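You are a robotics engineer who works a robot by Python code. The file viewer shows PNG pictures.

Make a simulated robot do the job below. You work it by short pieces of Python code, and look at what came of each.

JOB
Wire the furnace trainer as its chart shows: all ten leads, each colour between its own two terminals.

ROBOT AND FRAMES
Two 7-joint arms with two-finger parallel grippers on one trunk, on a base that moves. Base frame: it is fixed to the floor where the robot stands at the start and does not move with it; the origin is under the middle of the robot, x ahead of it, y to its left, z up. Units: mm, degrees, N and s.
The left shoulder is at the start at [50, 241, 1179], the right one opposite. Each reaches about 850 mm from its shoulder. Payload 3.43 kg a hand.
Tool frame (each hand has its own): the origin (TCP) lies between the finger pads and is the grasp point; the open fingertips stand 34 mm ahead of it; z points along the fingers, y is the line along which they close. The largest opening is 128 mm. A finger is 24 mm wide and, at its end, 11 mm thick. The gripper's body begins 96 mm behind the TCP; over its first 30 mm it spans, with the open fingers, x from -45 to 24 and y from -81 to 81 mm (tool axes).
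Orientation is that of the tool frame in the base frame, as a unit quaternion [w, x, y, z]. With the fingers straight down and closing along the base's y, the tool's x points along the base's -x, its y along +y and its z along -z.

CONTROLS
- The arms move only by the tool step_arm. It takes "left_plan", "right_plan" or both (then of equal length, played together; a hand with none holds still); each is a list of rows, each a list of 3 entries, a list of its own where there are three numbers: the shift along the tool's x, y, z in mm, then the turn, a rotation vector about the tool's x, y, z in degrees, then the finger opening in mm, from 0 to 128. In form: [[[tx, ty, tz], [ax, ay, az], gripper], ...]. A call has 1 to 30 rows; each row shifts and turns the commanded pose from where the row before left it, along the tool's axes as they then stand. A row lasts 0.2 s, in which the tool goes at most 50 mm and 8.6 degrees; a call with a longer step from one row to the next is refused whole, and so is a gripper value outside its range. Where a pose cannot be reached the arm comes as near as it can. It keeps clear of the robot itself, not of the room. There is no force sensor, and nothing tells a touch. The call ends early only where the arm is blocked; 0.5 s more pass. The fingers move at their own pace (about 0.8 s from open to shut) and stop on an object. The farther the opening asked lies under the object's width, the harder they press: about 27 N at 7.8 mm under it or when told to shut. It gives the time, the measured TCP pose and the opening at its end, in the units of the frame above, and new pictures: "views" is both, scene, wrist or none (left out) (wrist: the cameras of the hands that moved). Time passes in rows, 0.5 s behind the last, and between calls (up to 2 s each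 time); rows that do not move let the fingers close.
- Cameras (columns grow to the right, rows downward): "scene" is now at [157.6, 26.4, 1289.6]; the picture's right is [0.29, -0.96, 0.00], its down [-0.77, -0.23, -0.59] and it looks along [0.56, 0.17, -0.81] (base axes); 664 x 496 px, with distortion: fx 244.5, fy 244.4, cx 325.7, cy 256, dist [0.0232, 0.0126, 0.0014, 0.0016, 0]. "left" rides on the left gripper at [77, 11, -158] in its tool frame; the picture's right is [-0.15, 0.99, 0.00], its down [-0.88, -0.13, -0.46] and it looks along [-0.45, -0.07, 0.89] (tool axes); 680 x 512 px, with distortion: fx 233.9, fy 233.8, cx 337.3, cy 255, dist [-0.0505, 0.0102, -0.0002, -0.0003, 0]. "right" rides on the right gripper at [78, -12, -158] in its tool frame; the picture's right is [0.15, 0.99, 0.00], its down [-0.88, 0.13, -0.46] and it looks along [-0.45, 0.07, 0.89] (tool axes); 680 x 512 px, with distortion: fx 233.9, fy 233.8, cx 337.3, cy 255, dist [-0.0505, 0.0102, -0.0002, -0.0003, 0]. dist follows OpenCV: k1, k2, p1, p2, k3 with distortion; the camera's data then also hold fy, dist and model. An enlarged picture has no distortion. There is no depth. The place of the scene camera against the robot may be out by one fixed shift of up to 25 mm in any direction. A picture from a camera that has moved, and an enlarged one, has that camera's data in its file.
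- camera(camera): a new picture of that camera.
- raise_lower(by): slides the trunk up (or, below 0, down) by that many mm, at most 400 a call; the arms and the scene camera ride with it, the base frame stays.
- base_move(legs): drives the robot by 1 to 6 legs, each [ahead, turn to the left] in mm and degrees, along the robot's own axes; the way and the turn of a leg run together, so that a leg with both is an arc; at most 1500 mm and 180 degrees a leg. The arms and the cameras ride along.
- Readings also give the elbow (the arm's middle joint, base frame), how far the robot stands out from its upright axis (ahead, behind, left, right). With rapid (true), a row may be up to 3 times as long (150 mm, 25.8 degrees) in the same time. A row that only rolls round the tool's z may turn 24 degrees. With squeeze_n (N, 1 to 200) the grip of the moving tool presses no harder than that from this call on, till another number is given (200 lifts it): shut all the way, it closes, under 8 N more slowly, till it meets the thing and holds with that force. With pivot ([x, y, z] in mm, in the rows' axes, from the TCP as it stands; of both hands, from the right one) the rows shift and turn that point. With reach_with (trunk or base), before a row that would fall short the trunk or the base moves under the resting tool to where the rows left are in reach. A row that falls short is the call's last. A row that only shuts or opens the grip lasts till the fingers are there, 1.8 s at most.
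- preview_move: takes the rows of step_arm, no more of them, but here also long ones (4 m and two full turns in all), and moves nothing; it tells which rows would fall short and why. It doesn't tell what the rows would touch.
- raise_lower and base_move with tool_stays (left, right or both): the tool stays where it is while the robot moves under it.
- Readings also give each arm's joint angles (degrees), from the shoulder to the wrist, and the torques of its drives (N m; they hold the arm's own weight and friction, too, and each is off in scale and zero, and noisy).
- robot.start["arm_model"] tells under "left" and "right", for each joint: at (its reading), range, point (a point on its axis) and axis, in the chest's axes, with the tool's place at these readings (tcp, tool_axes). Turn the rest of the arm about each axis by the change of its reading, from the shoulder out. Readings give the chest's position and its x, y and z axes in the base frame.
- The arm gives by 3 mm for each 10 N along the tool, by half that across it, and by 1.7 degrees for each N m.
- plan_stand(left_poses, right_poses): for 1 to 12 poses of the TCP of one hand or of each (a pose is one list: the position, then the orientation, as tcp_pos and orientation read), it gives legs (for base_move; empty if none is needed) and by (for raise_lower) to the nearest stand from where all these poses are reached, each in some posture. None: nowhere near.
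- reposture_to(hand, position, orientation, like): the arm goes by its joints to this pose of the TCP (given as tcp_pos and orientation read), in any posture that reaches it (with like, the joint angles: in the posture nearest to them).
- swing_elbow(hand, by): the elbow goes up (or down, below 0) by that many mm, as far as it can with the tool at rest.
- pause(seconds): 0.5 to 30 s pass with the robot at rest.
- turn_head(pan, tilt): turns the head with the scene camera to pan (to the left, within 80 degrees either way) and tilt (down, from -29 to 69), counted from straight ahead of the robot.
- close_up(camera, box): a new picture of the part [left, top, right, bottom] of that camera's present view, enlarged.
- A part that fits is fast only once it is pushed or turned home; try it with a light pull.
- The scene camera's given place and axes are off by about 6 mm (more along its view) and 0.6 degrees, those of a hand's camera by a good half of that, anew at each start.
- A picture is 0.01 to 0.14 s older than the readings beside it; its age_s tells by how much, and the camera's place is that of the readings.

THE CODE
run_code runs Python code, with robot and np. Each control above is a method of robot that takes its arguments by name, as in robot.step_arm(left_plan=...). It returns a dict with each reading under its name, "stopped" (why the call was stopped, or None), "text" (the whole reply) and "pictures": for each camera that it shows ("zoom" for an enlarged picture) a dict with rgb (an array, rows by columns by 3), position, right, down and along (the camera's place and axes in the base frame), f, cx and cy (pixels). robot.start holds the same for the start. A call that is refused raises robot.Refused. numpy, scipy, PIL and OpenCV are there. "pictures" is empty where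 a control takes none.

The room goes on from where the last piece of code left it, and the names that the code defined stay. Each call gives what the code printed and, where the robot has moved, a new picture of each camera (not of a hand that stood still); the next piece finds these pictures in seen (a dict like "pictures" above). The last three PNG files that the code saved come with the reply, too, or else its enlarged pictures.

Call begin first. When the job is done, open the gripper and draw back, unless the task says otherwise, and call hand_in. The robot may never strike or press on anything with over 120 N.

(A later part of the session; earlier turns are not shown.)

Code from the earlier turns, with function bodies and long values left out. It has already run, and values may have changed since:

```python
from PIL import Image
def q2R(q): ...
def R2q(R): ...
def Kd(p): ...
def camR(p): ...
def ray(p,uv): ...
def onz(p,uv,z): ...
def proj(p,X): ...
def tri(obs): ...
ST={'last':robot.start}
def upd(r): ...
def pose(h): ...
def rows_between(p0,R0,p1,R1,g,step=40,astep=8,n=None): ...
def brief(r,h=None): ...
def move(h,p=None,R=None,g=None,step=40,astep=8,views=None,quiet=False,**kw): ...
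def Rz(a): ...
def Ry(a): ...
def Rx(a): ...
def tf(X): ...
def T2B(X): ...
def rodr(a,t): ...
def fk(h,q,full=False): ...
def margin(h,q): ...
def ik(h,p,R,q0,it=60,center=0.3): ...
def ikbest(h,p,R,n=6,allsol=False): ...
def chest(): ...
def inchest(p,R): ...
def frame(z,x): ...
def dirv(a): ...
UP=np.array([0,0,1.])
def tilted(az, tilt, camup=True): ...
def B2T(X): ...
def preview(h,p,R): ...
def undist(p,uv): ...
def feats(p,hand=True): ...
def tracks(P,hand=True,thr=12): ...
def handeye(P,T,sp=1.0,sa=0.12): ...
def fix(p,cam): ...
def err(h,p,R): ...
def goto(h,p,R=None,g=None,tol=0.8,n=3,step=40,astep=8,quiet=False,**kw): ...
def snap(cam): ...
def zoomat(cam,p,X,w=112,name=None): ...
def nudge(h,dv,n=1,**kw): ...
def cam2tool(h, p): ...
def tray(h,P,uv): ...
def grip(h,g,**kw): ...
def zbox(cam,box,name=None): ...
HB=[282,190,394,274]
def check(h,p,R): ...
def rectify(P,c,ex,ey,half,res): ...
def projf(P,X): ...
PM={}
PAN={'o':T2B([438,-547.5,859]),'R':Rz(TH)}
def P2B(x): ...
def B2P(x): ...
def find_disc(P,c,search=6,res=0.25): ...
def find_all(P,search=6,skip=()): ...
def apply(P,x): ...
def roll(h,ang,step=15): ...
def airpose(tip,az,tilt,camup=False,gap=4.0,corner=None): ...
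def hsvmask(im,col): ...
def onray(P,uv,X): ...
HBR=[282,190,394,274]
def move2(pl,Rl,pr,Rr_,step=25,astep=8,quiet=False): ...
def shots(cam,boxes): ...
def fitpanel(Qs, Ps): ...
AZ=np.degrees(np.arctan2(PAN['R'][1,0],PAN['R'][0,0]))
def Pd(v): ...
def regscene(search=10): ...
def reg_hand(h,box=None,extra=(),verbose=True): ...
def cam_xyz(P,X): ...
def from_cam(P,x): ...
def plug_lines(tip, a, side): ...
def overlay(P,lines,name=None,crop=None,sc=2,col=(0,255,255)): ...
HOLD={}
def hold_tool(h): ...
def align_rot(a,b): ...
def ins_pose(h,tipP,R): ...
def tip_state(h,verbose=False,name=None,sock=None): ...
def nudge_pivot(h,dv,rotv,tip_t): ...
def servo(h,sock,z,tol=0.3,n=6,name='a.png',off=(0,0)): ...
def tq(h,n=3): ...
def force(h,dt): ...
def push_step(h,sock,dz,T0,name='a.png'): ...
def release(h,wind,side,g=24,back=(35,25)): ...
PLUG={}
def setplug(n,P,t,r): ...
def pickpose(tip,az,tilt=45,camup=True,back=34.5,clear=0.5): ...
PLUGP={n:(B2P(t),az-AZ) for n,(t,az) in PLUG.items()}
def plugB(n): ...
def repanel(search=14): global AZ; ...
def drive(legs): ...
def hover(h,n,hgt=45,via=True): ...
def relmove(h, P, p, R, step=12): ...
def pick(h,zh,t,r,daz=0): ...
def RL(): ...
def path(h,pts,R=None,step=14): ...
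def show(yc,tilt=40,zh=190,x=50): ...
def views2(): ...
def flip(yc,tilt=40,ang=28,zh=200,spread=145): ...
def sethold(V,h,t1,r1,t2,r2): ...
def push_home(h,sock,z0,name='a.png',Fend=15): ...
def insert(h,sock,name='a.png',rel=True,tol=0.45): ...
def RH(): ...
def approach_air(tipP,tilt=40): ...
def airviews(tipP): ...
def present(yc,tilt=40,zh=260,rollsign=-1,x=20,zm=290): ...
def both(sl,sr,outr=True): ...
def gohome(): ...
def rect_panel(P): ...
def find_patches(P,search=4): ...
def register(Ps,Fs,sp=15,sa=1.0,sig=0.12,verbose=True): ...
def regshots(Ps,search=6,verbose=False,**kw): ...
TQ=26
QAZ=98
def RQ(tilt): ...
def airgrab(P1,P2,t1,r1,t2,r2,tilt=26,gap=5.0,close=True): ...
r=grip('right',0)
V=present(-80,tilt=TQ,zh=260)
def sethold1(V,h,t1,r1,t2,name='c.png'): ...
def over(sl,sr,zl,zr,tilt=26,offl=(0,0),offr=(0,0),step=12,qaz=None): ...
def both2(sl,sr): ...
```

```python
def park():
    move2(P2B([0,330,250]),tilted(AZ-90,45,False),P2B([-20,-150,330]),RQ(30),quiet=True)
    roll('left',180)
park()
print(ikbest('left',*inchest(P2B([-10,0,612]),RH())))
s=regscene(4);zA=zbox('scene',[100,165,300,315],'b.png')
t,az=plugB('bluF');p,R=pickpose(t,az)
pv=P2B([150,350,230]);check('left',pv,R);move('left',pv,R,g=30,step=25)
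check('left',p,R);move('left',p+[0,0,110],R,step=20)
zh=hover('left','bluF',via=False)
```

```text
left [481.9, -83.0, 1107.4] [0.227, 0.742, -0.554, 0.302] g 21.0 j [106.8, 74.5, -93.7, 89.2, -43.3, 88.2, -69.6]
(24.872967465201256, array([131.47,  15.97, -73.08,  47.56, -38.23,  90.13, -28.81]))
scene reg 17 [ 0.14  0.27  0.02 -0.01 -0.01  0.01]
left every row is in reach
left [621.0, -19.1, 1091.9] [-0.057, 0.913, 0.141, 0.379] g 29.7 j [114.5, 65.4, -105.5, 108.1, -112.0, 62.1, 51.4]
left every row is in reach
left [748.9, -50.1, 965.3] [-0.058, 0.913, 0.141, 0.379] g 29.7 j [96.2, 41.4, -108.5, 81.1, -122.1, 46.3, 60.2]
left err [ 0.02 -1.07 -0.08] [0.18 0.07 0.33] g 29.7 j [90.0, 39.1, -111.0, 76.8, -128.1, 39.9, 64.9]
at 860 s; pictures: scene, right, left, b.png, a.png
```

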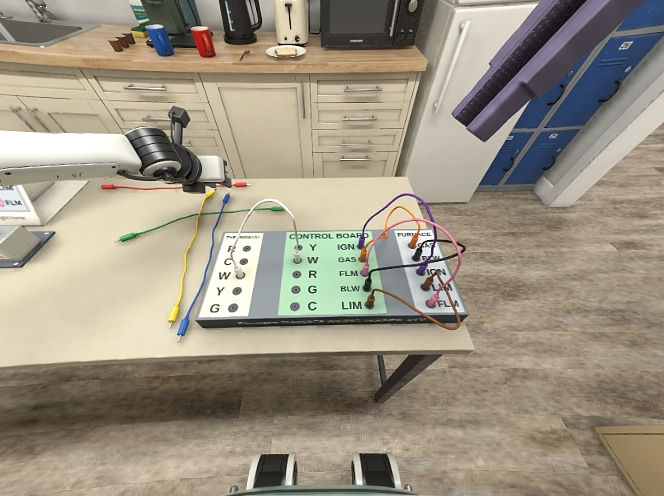

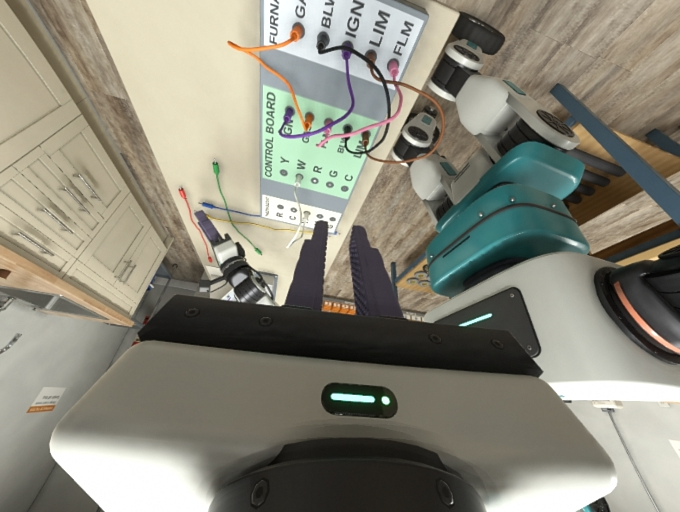

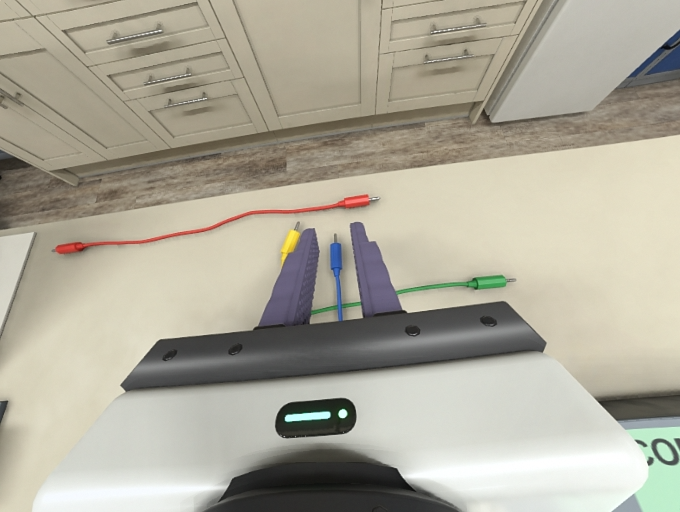

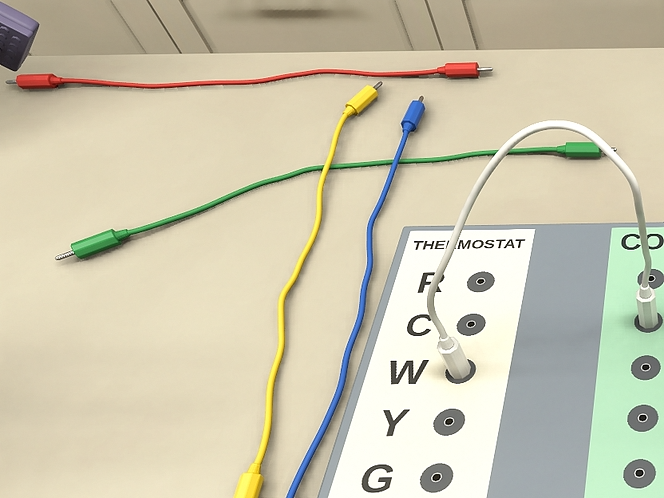

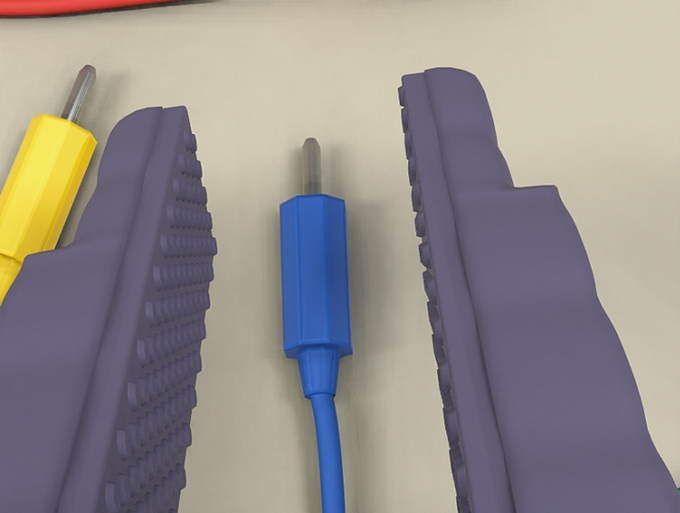

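```python
zg=pick('left',zh,(311,137),(320,394));Image.fromarray(zg['rgb']).save('c.png')
path('left',[[230,295,140]],tilted(AZ-5,48,True))
path('left',[[120,280,340]],tilted(AZ-35,55,True))
path('left',[[70,250,520]],tilted(AZ-70,62,True))
path('left',[[40,200,612]],tilted(AZ-80,62,True))
path('left',[[-10,0,612]],RH())
def approach_air(tipP,tilt=26):
    Rq=RQ(tilt);at=Rq.T@-UP;pq=P2B(tipP)-Rq@(np.array([10,0,34.])+19*at);b=Rq[:,2]*[1,1,0];b/=np.linalg.norm(b)
    move('right',pq-b*170+[0,0,50],Rq,g=44,quiet=True);move('right',pq-b*70+[0,0,10],Rq,step=20)
    robot.pause(seconds=4)
    return airviews(tipP)
za0,za1,za2=approach_air([-8,48,210],TQ)
```

```text
len 49.0 tip [315.87 289.04 -33.75] az -3.4
corr [ 0.05 -0.77 -1.47]
touch 3 [1.18 0.57 2.9 ] [ 0.64  0.07 -0.57]
grip 10.9
left [228.8  294.7  141.17] [99.4, 51.6, -107.4, 94.0, -124.0, 45.2, 56.7]
left [117.78 279.3  337.67] [119.2, 70.8, -96.2, 105.4, -77.2, 52.8, 2.9]
left [ 70.47 250.13 521.07] [124.8, 53.3, -82.3, 66.5, -39.0, 83.8, -37.1]
left [ 40.09 200.15 612.17] [131.8, 35.4, -78.1, 43.1, -35.7, 98.3, -37.6]
left [-11.41   3.08 611.37] [133.5, 16.5, -77.2, 47.4, -34.4, 89.4, -30.0]
right [583.8, -421.6, 1134.5] [-0.121, 0.819, -0.529, -0.187] g 43.7 j [115.8, 32.3, -95.1, 91.3, -51.8, 78.2, 140.3]
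reg 16 [-0.52  0.18 -0.13  0.02  0.04 -0.02] 13 [ 2.39  1.42  0.58 -0.08 -0.21 -0.05]
at 893 s; pictures: scene, right, left, c.png, a.png, b.png
```

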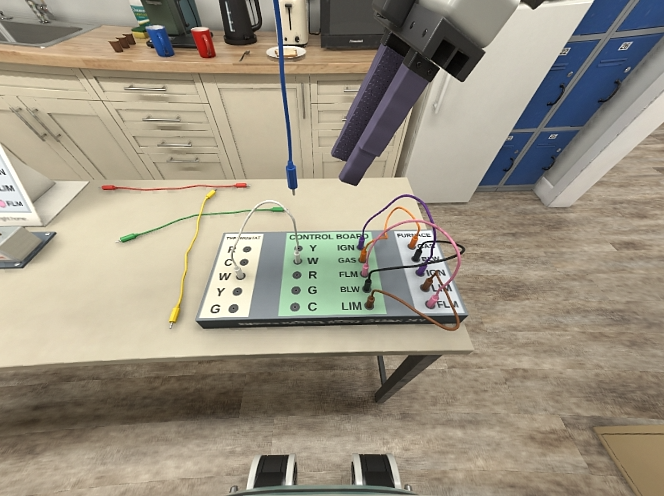

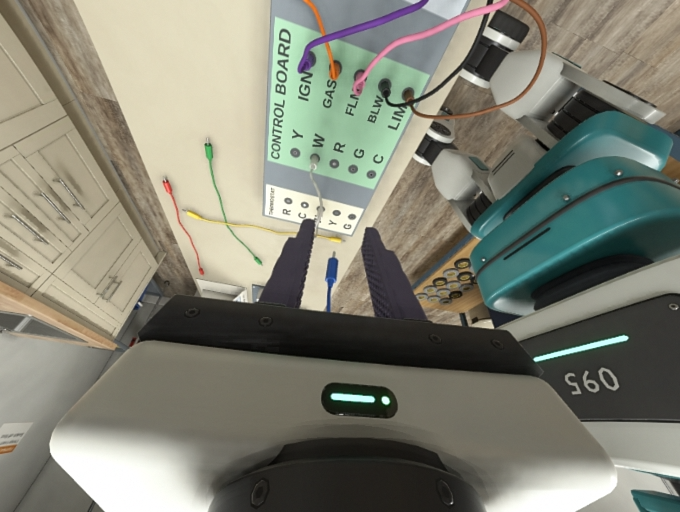

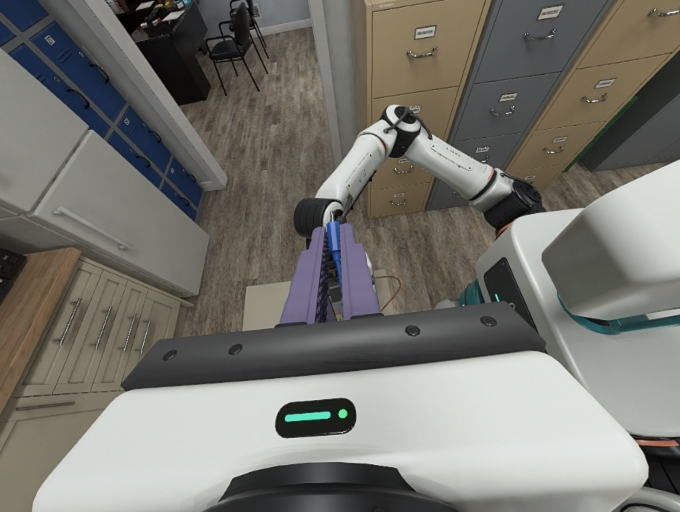

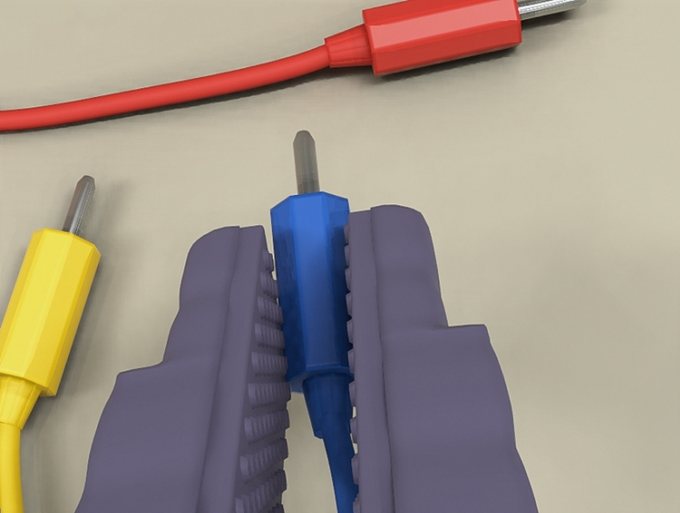

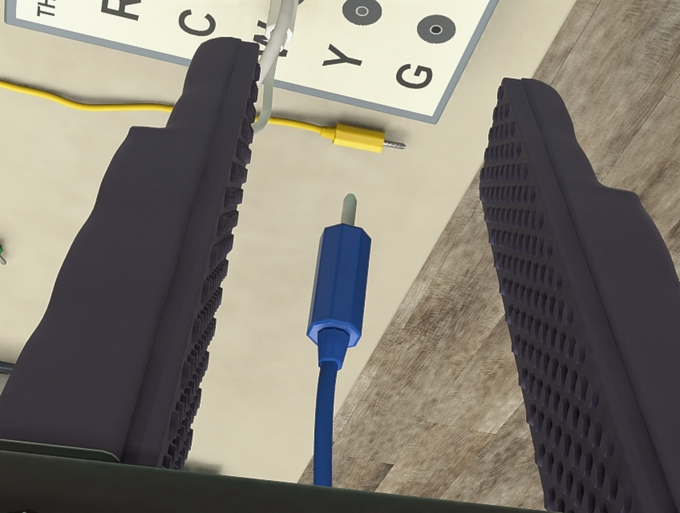

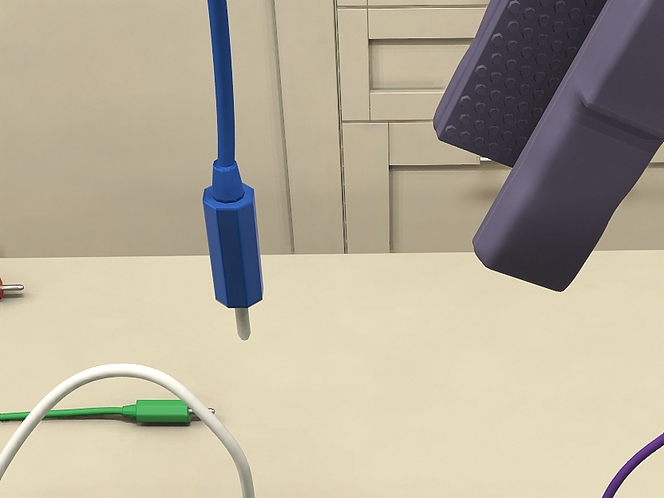

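```python
airgrab(za1,za2,(351,194),(329,364),(245,340),(226,166))
Image.open('b.png').save('c.png')
V=present(-80,tilt=TQ,zh=265,zm=315)
```

```text
tip [-11.93  53.75 212.29] [0.6, 0.6] [0.7, 0.7] len 49.7 lean [-1.8  0.4]
[114.3, 21.9, -94.6, 87.2, -51.1, 74.3, 145.6] []
grip 11.1
left [521.3, -257.7, 1179.4] [0.307, 0.554, 0.74, -0.228] g 10.9 j [137.5, 54.1, -121.0, 101.6, -27.5, 65.0, 125.4]
scene [16, 0, 0, 79, 71] [-1.35  0.24 -0.06  0.1   0.07 -0.04]
left [8, 0, 13] [-0.12 -0.39  0.51 -0.04 -0.03  0.15]
right [14, 25, 36] [ 2.34  1.61  0.75 -0.03 -0.24  0.02]
at 910 s; pictures: scene, right, left, c.png, a.png, b.png
```

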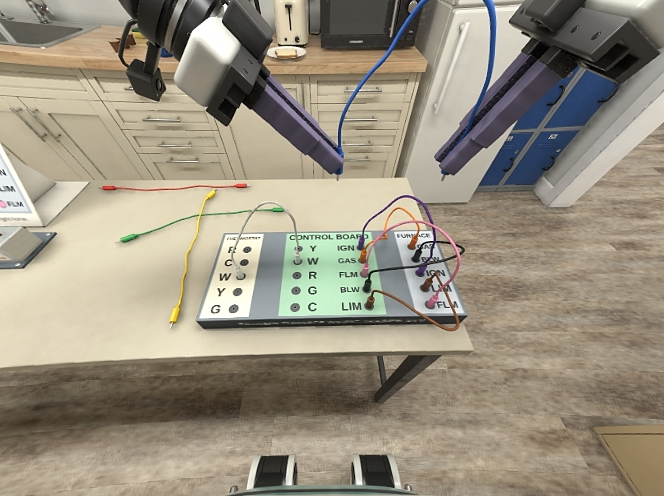

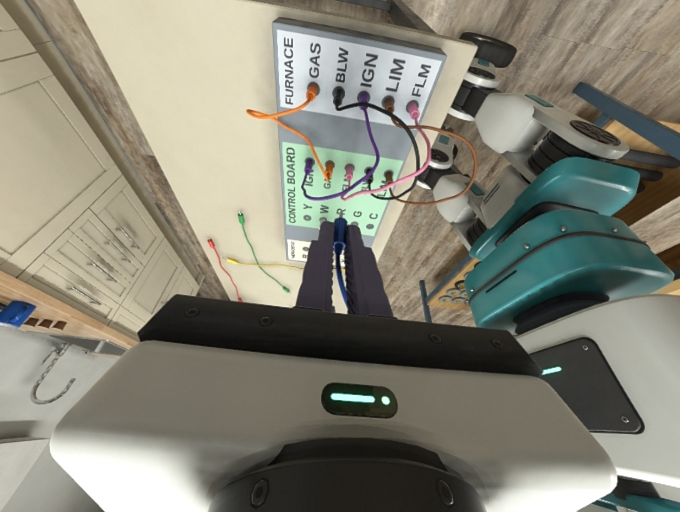

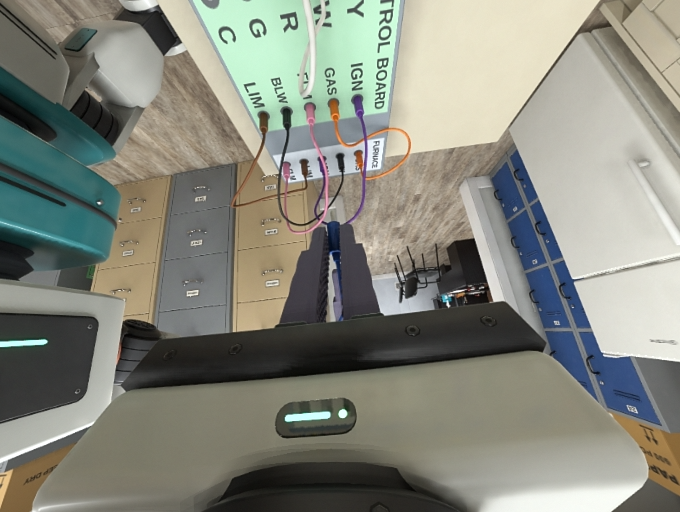

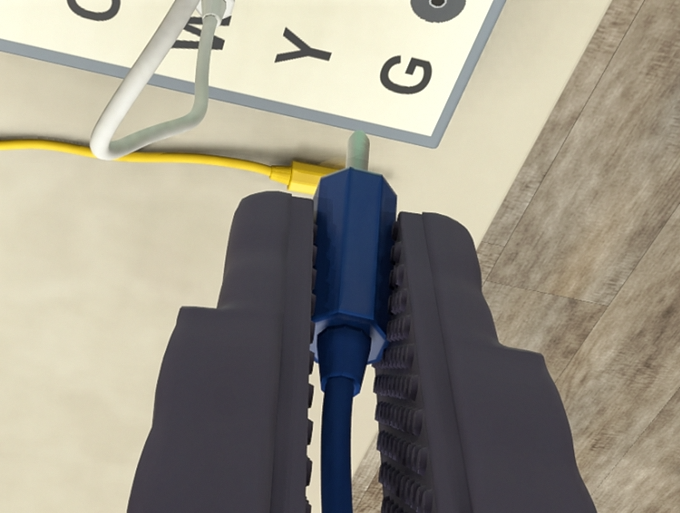

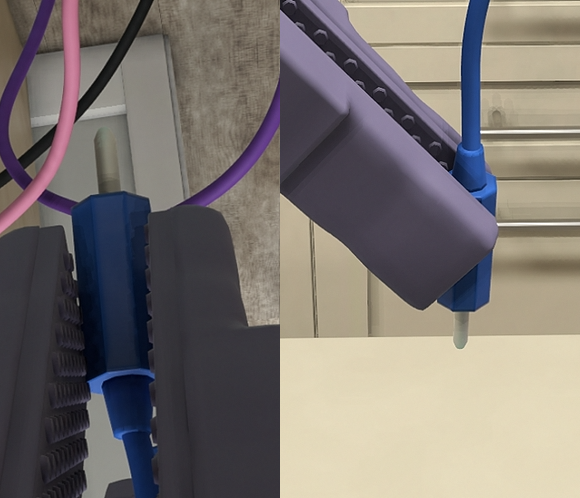

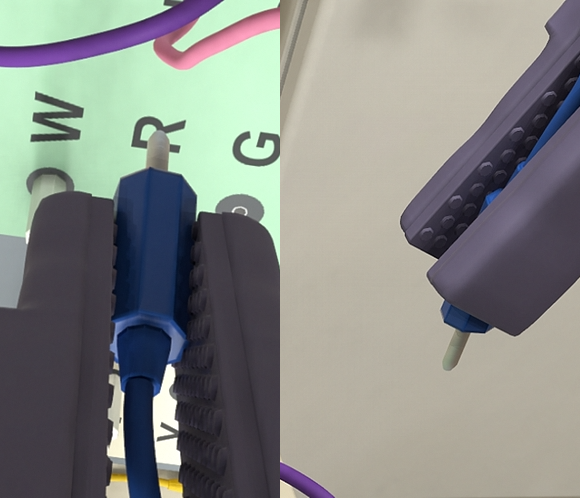

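```python
sethold(V,'left',(104,128),(132,433),(460,348),(470,152));sethold1(V,'right',(159,132),(141,386),(448,370))
over('T.C','CL.C',215,215,offl=(0,50),step=20);over('T.C','CL.C',40,70,offl=(0,35))
zbox('scene',[190,170,450,365],'b.png');
```

```text
left [0.2, 0.2] [0.5, 0.5] len 49.8 lean [1.1 0.3] tool [15.57  0.21 57.31] [0.71 0.02 0.7 ]
right [0.2, 0.2] lean [ 0.2 -1.3] tool [15.67  0.87 52.82] [ 0.46 -0.    0.89]
[127.2, 60.6, -121.9, 85.2, -29.6, 78.5, 108.0] [118.0, 24.3, -93.6, 101.8, -52.3, 67.6, 156.1]
[106.5, 61.1, -123.9, 89.9, -32.7, 59.0, 94.3] [107.6, 24.5, -106.4, 110.0, -67.1, 50.7, 158.2]
at 917 s; pictures: scene, right, left, c.png, b.png
```

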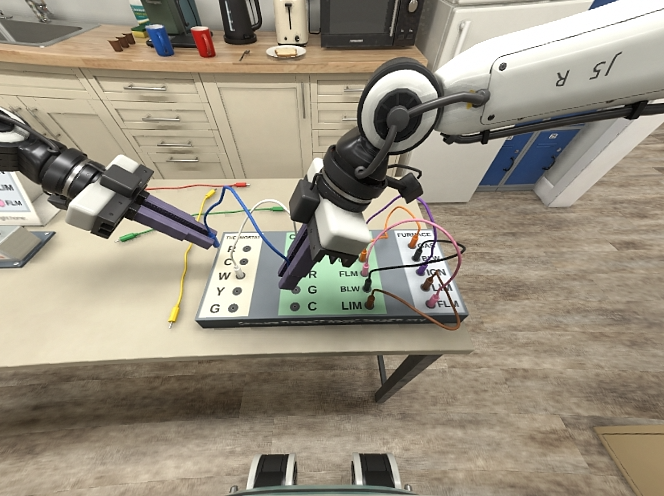

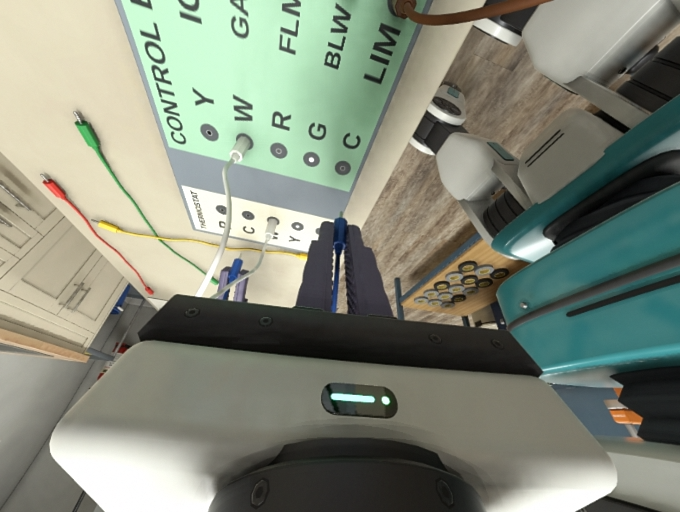

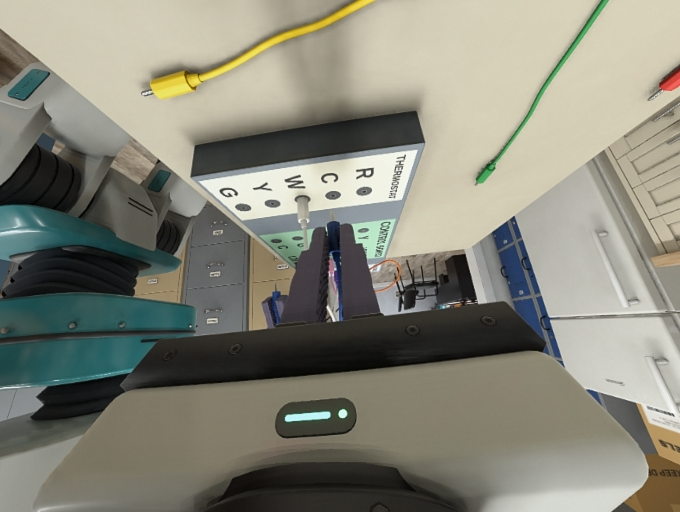

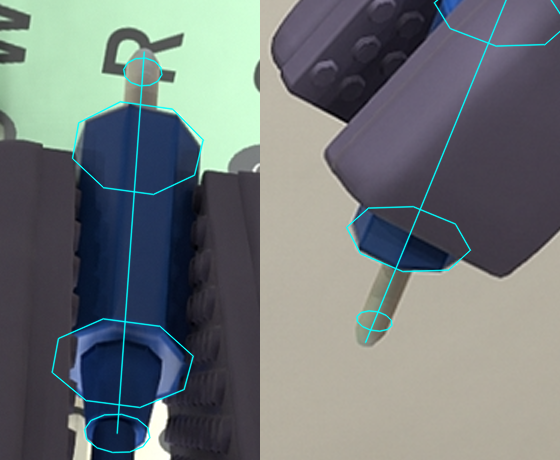

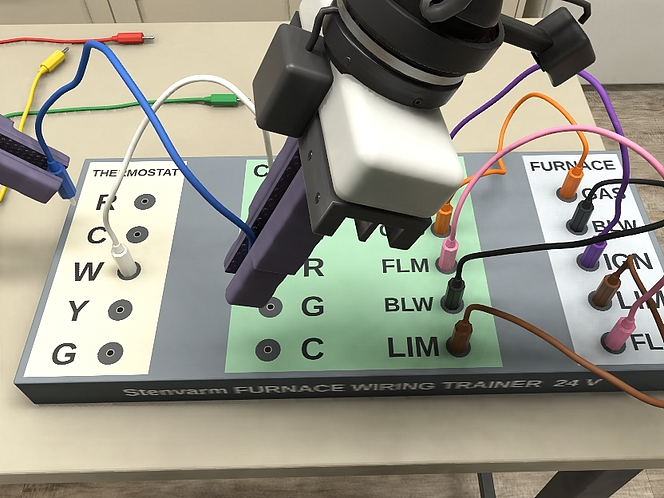

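```python
p,R=ins_pose('left',PM['T.C']+[0,20,25],pose('left')[1]);move('left',p,R,step=10,quiet=True)
both2('T.C','CL.C')
```

```text
left tip-sock [-1.52  4.09 14.75] lean [0.  0.1] loc [ 0.11 -0.21]
  left tip-sock [-0.86 -0.57  3.69] lean [0.  0.1] loc [ 0.13 -0.35]
  left tip-sock [0.22 0.42 4.69] lean [0.  0.1] loc [ 0.09 -0.32]
left T.C (0.1 0.8 -0.9|0 -0 0) (0.4 -0.4 -3.1|-2 -3 2) (0.4 -0.5 -5.9|-2 -3 3) (0.5 -0.4 -7.6|-2 -3 4) (0.5 -0.5 -8.9|-3 -2 7) (0.5 -0.6 -10.0|-3 -2 10) (0.5 -0.5 -14.0|-3 -3 8) (0.5 -0.6 -14.0|-4 -2 12) (0.5 -0.7 -14.1|-6 -3 16) g 10.9
  right tip-sock [-1.2  -0.8  15.51] lean [0.2 0.2] loc [-0.1   0.04]
  right tip-sock [0.23 0.3  4.19] lean [0.3 0.2] loc [-0.12 -0.02]
right CL.C (0.2 0.2 -0.4|0 0 -0) (0.0 -0.1 -3.0|-0 -1 1) (0.0 -0.1 -4.6|-1 -3 4) (0.0 -0.3 -7.5|-1 -3 5) (0.0 -0.2 -9.0|-1 -4 8) (0.0 -0.3 -11.9|-3 -4 8) (0.0 -0.2 -13.7|-3 -4 10) (0.0 -0.2 -13.8|-3 -5 15) (0.0 -0.1 -13.8|-4 -5 21) g 11.1
at 968 s; pictures: scene, right, left, a.png, b.png, c.png
```

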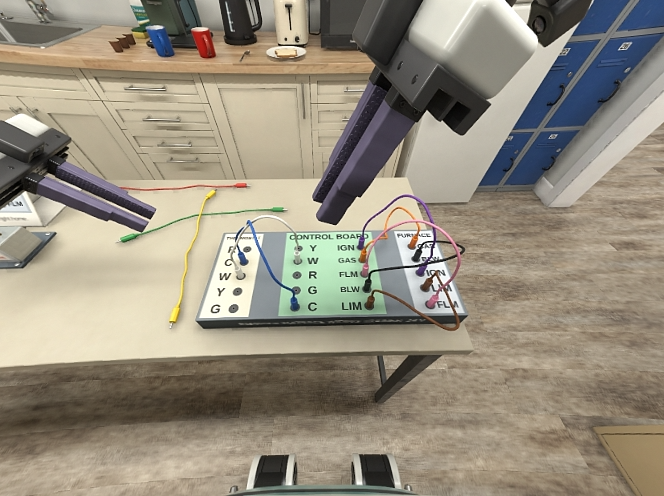

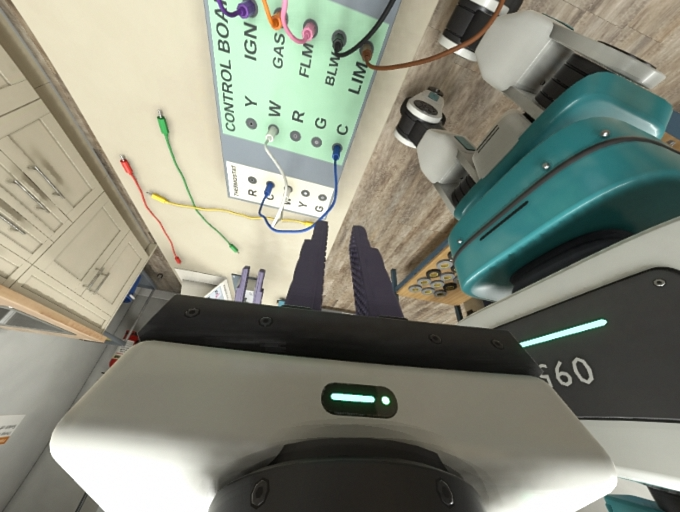

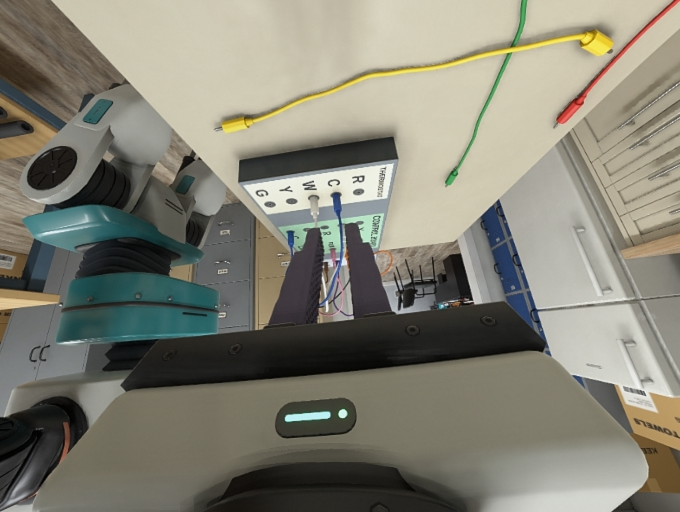

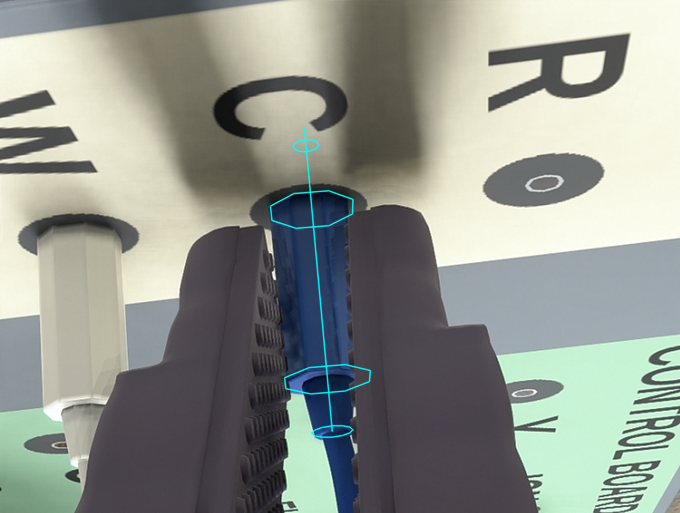

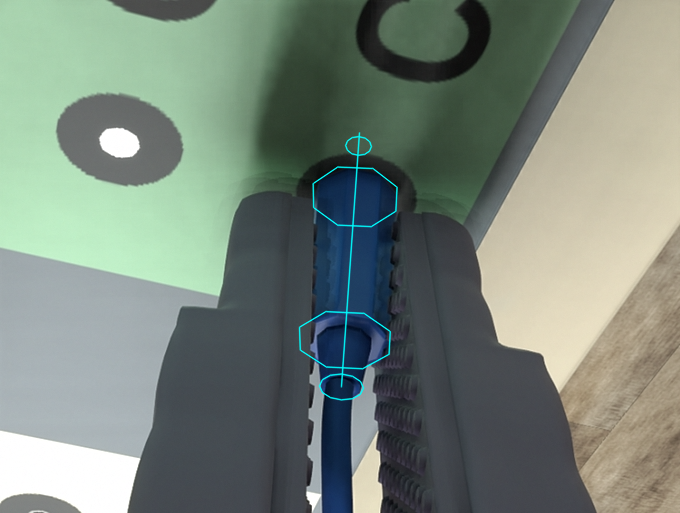

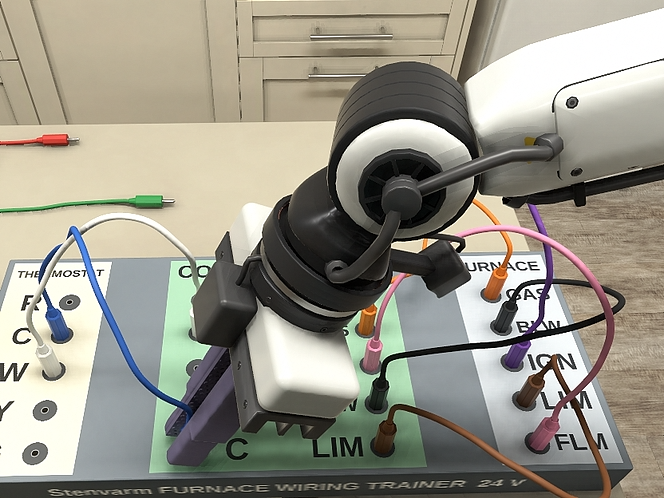

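```python
for n,t,r in[('yelF',(383,83),(345,116)),('grnR',(617,150),(556,149)),('redR',(493,69),(438,71))]:
    setplug(n,zA,t,r);PLUGP[n]=(B2P(PLUG[n][0]),PLUG[n][1]-AZ)
park()
t,az=plugB('yelF');p,R=pickpose(t,az)
pv=P2B([170,370,230]);check('left',pv,R);move('left',pv,R,g=30,step=25)
check('left',p,R);move('left',p+[0,0,110],R,step=20)
zh=hover('left','yelF',via=False)
```

```text
yelF [334. 326. -34.] az -25 len 50.5
grnR [239. 108. -34.] az -93 len 51.3
redR [353. 230. -34.] az -88 len 50.1
left [484.7, -80.7, 1107.9] [0.231, 0.739, -0.554, 0.306] g 20.6 j [108.5, 74.0, -96.2, 87.9, -42.1, 88.1, -71.1]
left every row is in reach
left [631.8, 5.7, 1091.6] [0.033, 0.921, -0.072, 0.382] g 30.1 j [114.6, 68.6, -107.3, 91.9, -78.8, 50.4, -2.7]
left every row is in reach
left [756.2, 18.3, 963.5] [0.028, 0.921, -0.073, 0.382] g 30.1 j [92.7, 44.9, -105.3, 57.9, -66.5, 36.1, -20.8]
left err [ 1.08 -0.02 -1.08] [-0.01 -0.31 -0.11] g 30.1 j [84.8, 43.0, -103.3, 54.5, -65.0, 31.4, -25.3]
at 979 s; pictures: scene, right, left, a.png
```

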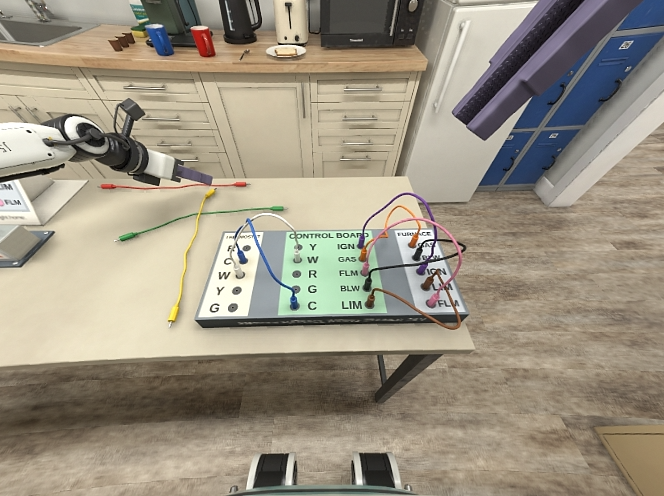

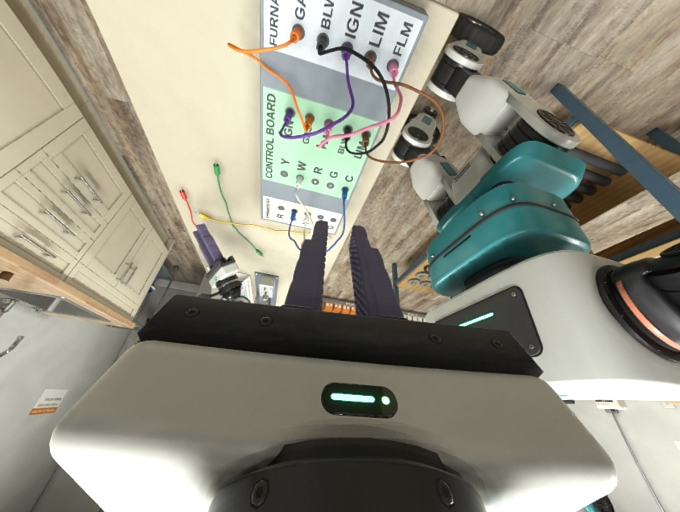

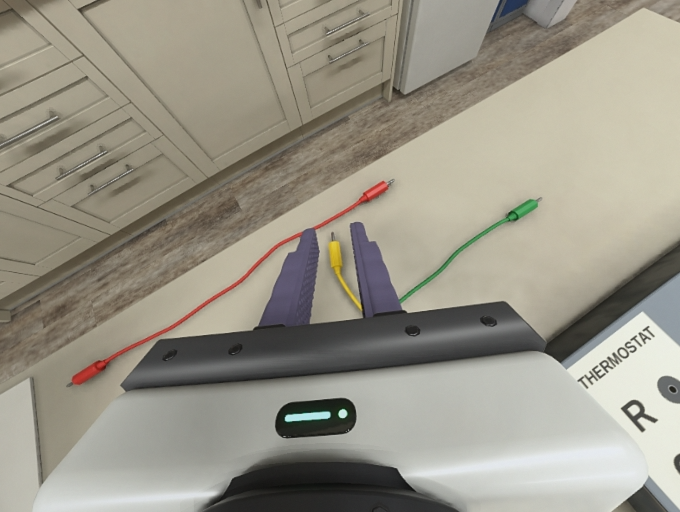

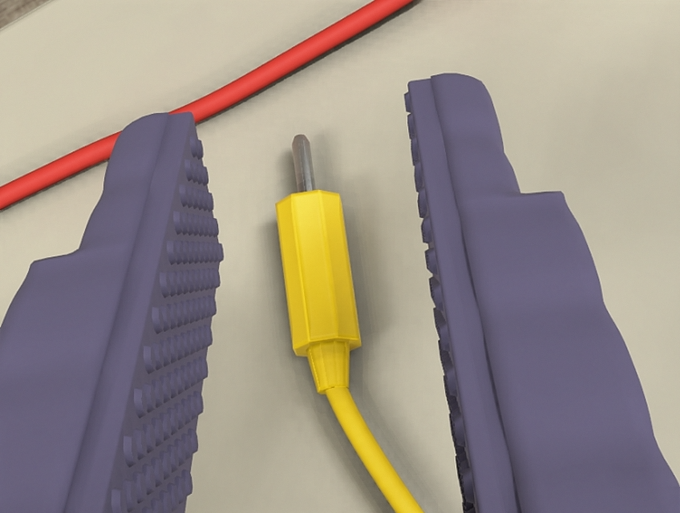

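```python
zg=pick('left',zh,(300,134),(334,388));Image.fromarray(zg['rgb']).save('c.png')
path('left',[[230,335,140]],tilted(AZ-20,48,True))
path('left',[[120,300,340]],tilted(AZ-35,55,True))
path('left',[[70,260,520]],tilted(AZ-70,62,True))
path('left',[[40,200,612]],tilted(AZ-80,62,True))
path('left',[[-10,0,612]],RH())
za0,za1,za2=approach_air([-10,52,211],TQ)
```

```text
len 49.0 tip [337.51 330.94 -33.75] az -23.9
corr [ 1.18  1.82 -3.43]
touch 3 [-0.21  0.22  2.51] [-0.05  0.58  0.19]
grip 11.1
left [231.01 336.04 139.27] [107.4, 56.4, -119.0, 85.6, -88.1, 29.2, 11.9]
left [119.12 298.08 340.07] [128.7, 71.3, -107.3, 103.2, -72.0, 51.4, -1.7]
left [ 68.73 260.54 521.97] [129.2, 54.3, -89.8, 66.0, -34.5, 83.3, -39.9]
left [ 39.58 200.2  610.37] [134.4, 36.7, -86.4, 44.6, -29.4, 96.3, -40.0]
left [ -8.22   1.52 613.37] [136.6, 15.9, -84.7, 45.4, -27.8, 88.7, -32.9]
right [583.0, -418.8, 1132.6] [-0.12, 0.82, -0.527, -0.189] g 44.5 j [116.6, 31.7, -96.4, 90.8, -50.4, 77.4, 139.5]
reg 17 [-0.46 -0.83 -0.03 -0.1   0.03 -0.03] 13 [ 0.47  1.29 -0.48 -0.05 -0.18 -0.08]
at 1012 s; pictures: scene, right, left, c.png, a.png, b.png
```

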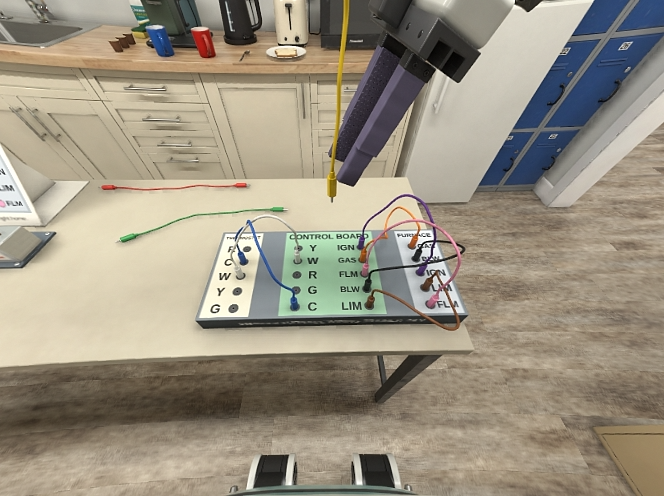

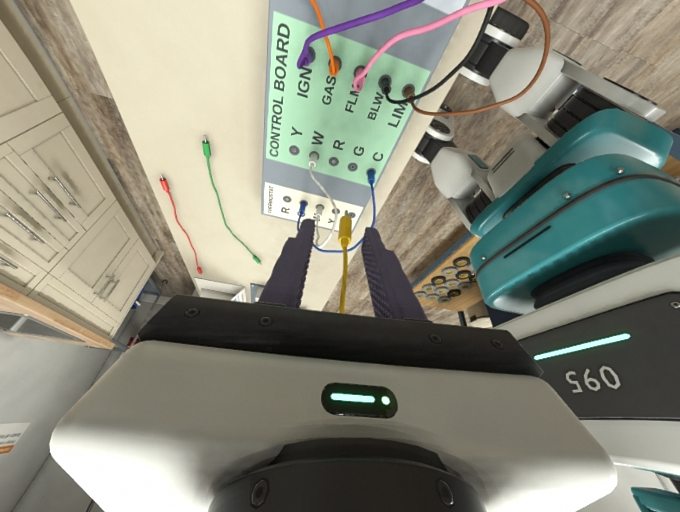

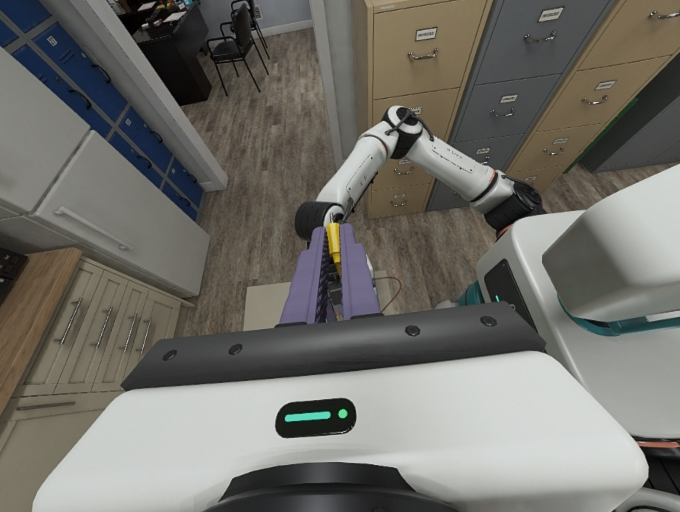

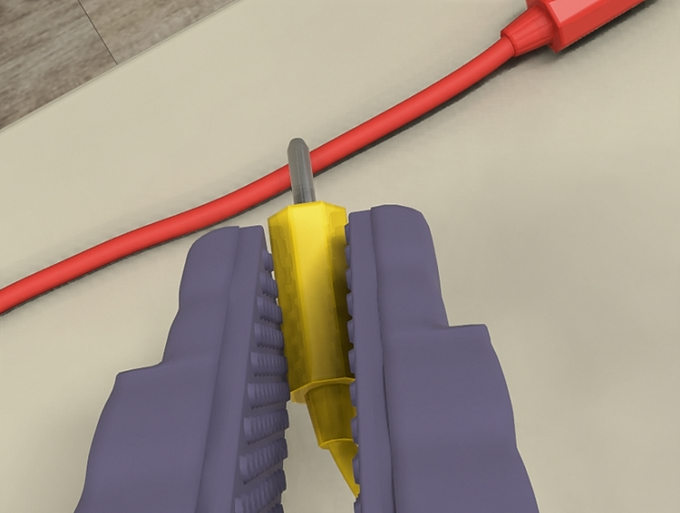

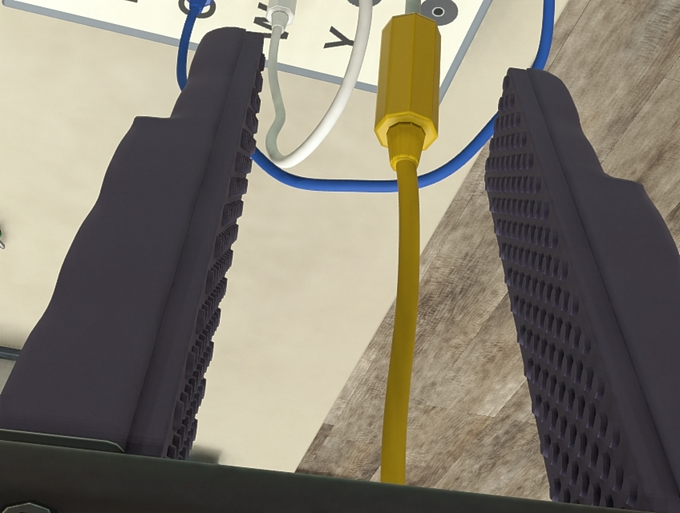

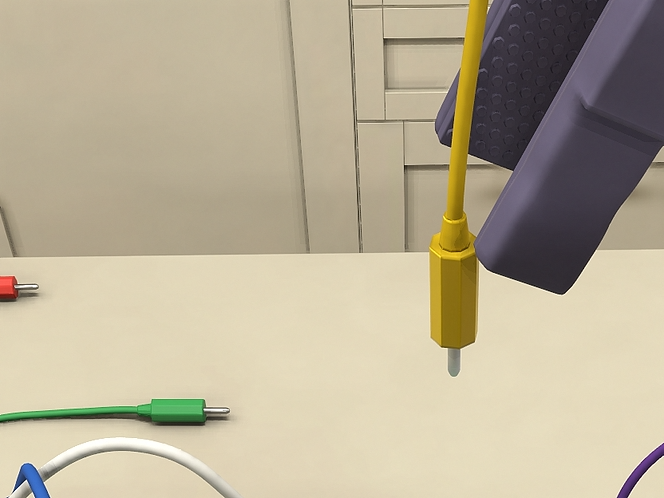

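```python
X,e=tri([(za1,(405,163)),(za2,(455,217))]);print(B2P(X),e,ST['last']['left_grip_width'])
zbox('left',HB,'c.png')
za0,za1,za2=airviews(B2P(X)-[0,0,50])
```

```text
[-10.46   2.25 246.38] [0.3, 0.3] 11.1
reg 18 [-0.46 -0.83 -0.06 -0.1   0.03 -0.03] 13 [ 0.41  1.83 -0.34  0.04 -0.23  0.02]
at 1012 s; pictures: c.png, a.png, b.png
```

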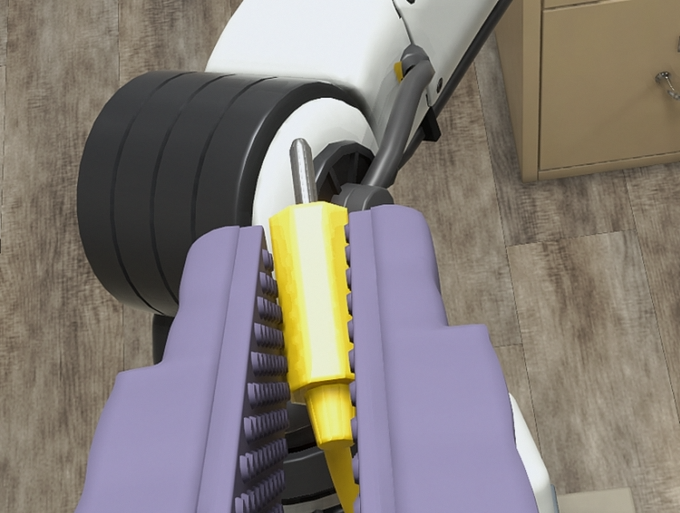

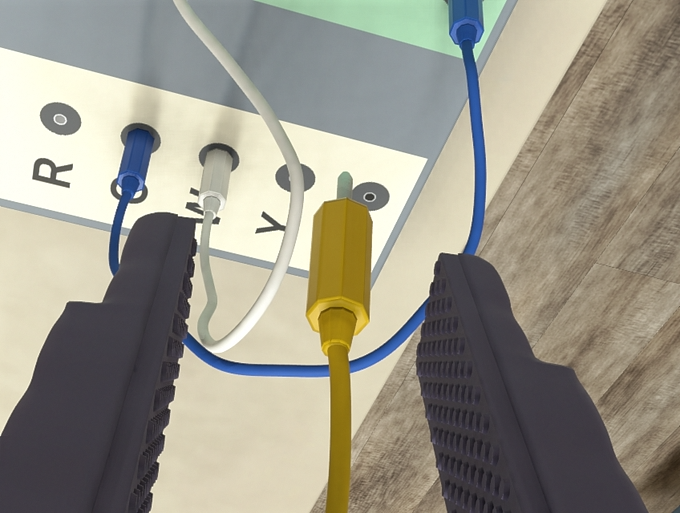

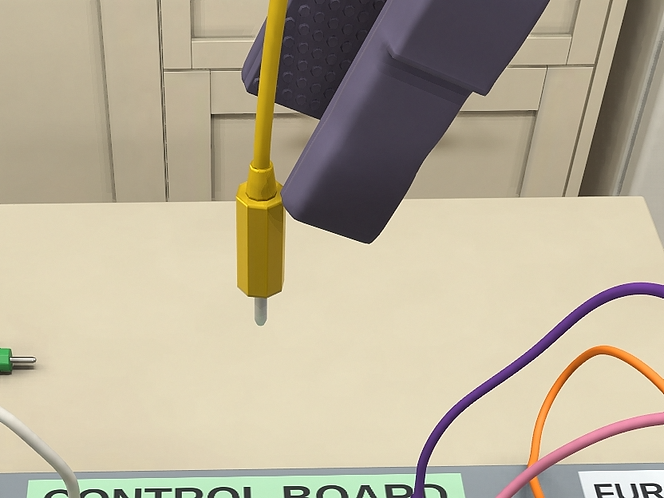

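```python
airgrab(za1,za2,(345,172),(337,350),(261,325),(262,167))
Image.open('b.png').save('c.png')
V=present(-80,tilt=TQ,zh=265,zm=315)
```

```text
tip [ -9.82   1.9  197.11] [0.5, 0.5] [0.7, 0.7] len 49.9 lean [ 0.6 -1.2]
[116.2, 30.3, -97.8, 95.2, -53.1, 73.2, 143.7] []
grip 11.5
left [523.6, -256.9, 1180.4] [0.305, 0.554, 0.74, -0.229] g 11.1 j [140.2, 52.7, -125.0, 100.9, -24.7, 64.6, 122.9]
scene [18, 0, 0, 78, 69] [-1.32  0.22 -0.1   0.1   0.07 -0.03]
left [6, 0, 13] [-0.42 -0.12  0.61  0.1  -0.06  0.08]
right [14, 22, 35] [ 1.62  0.56  0.08  0.11 -0.2  -0.02]
at 1029 s; pictures: scene, right, left, c.png, a.png, b.png
```

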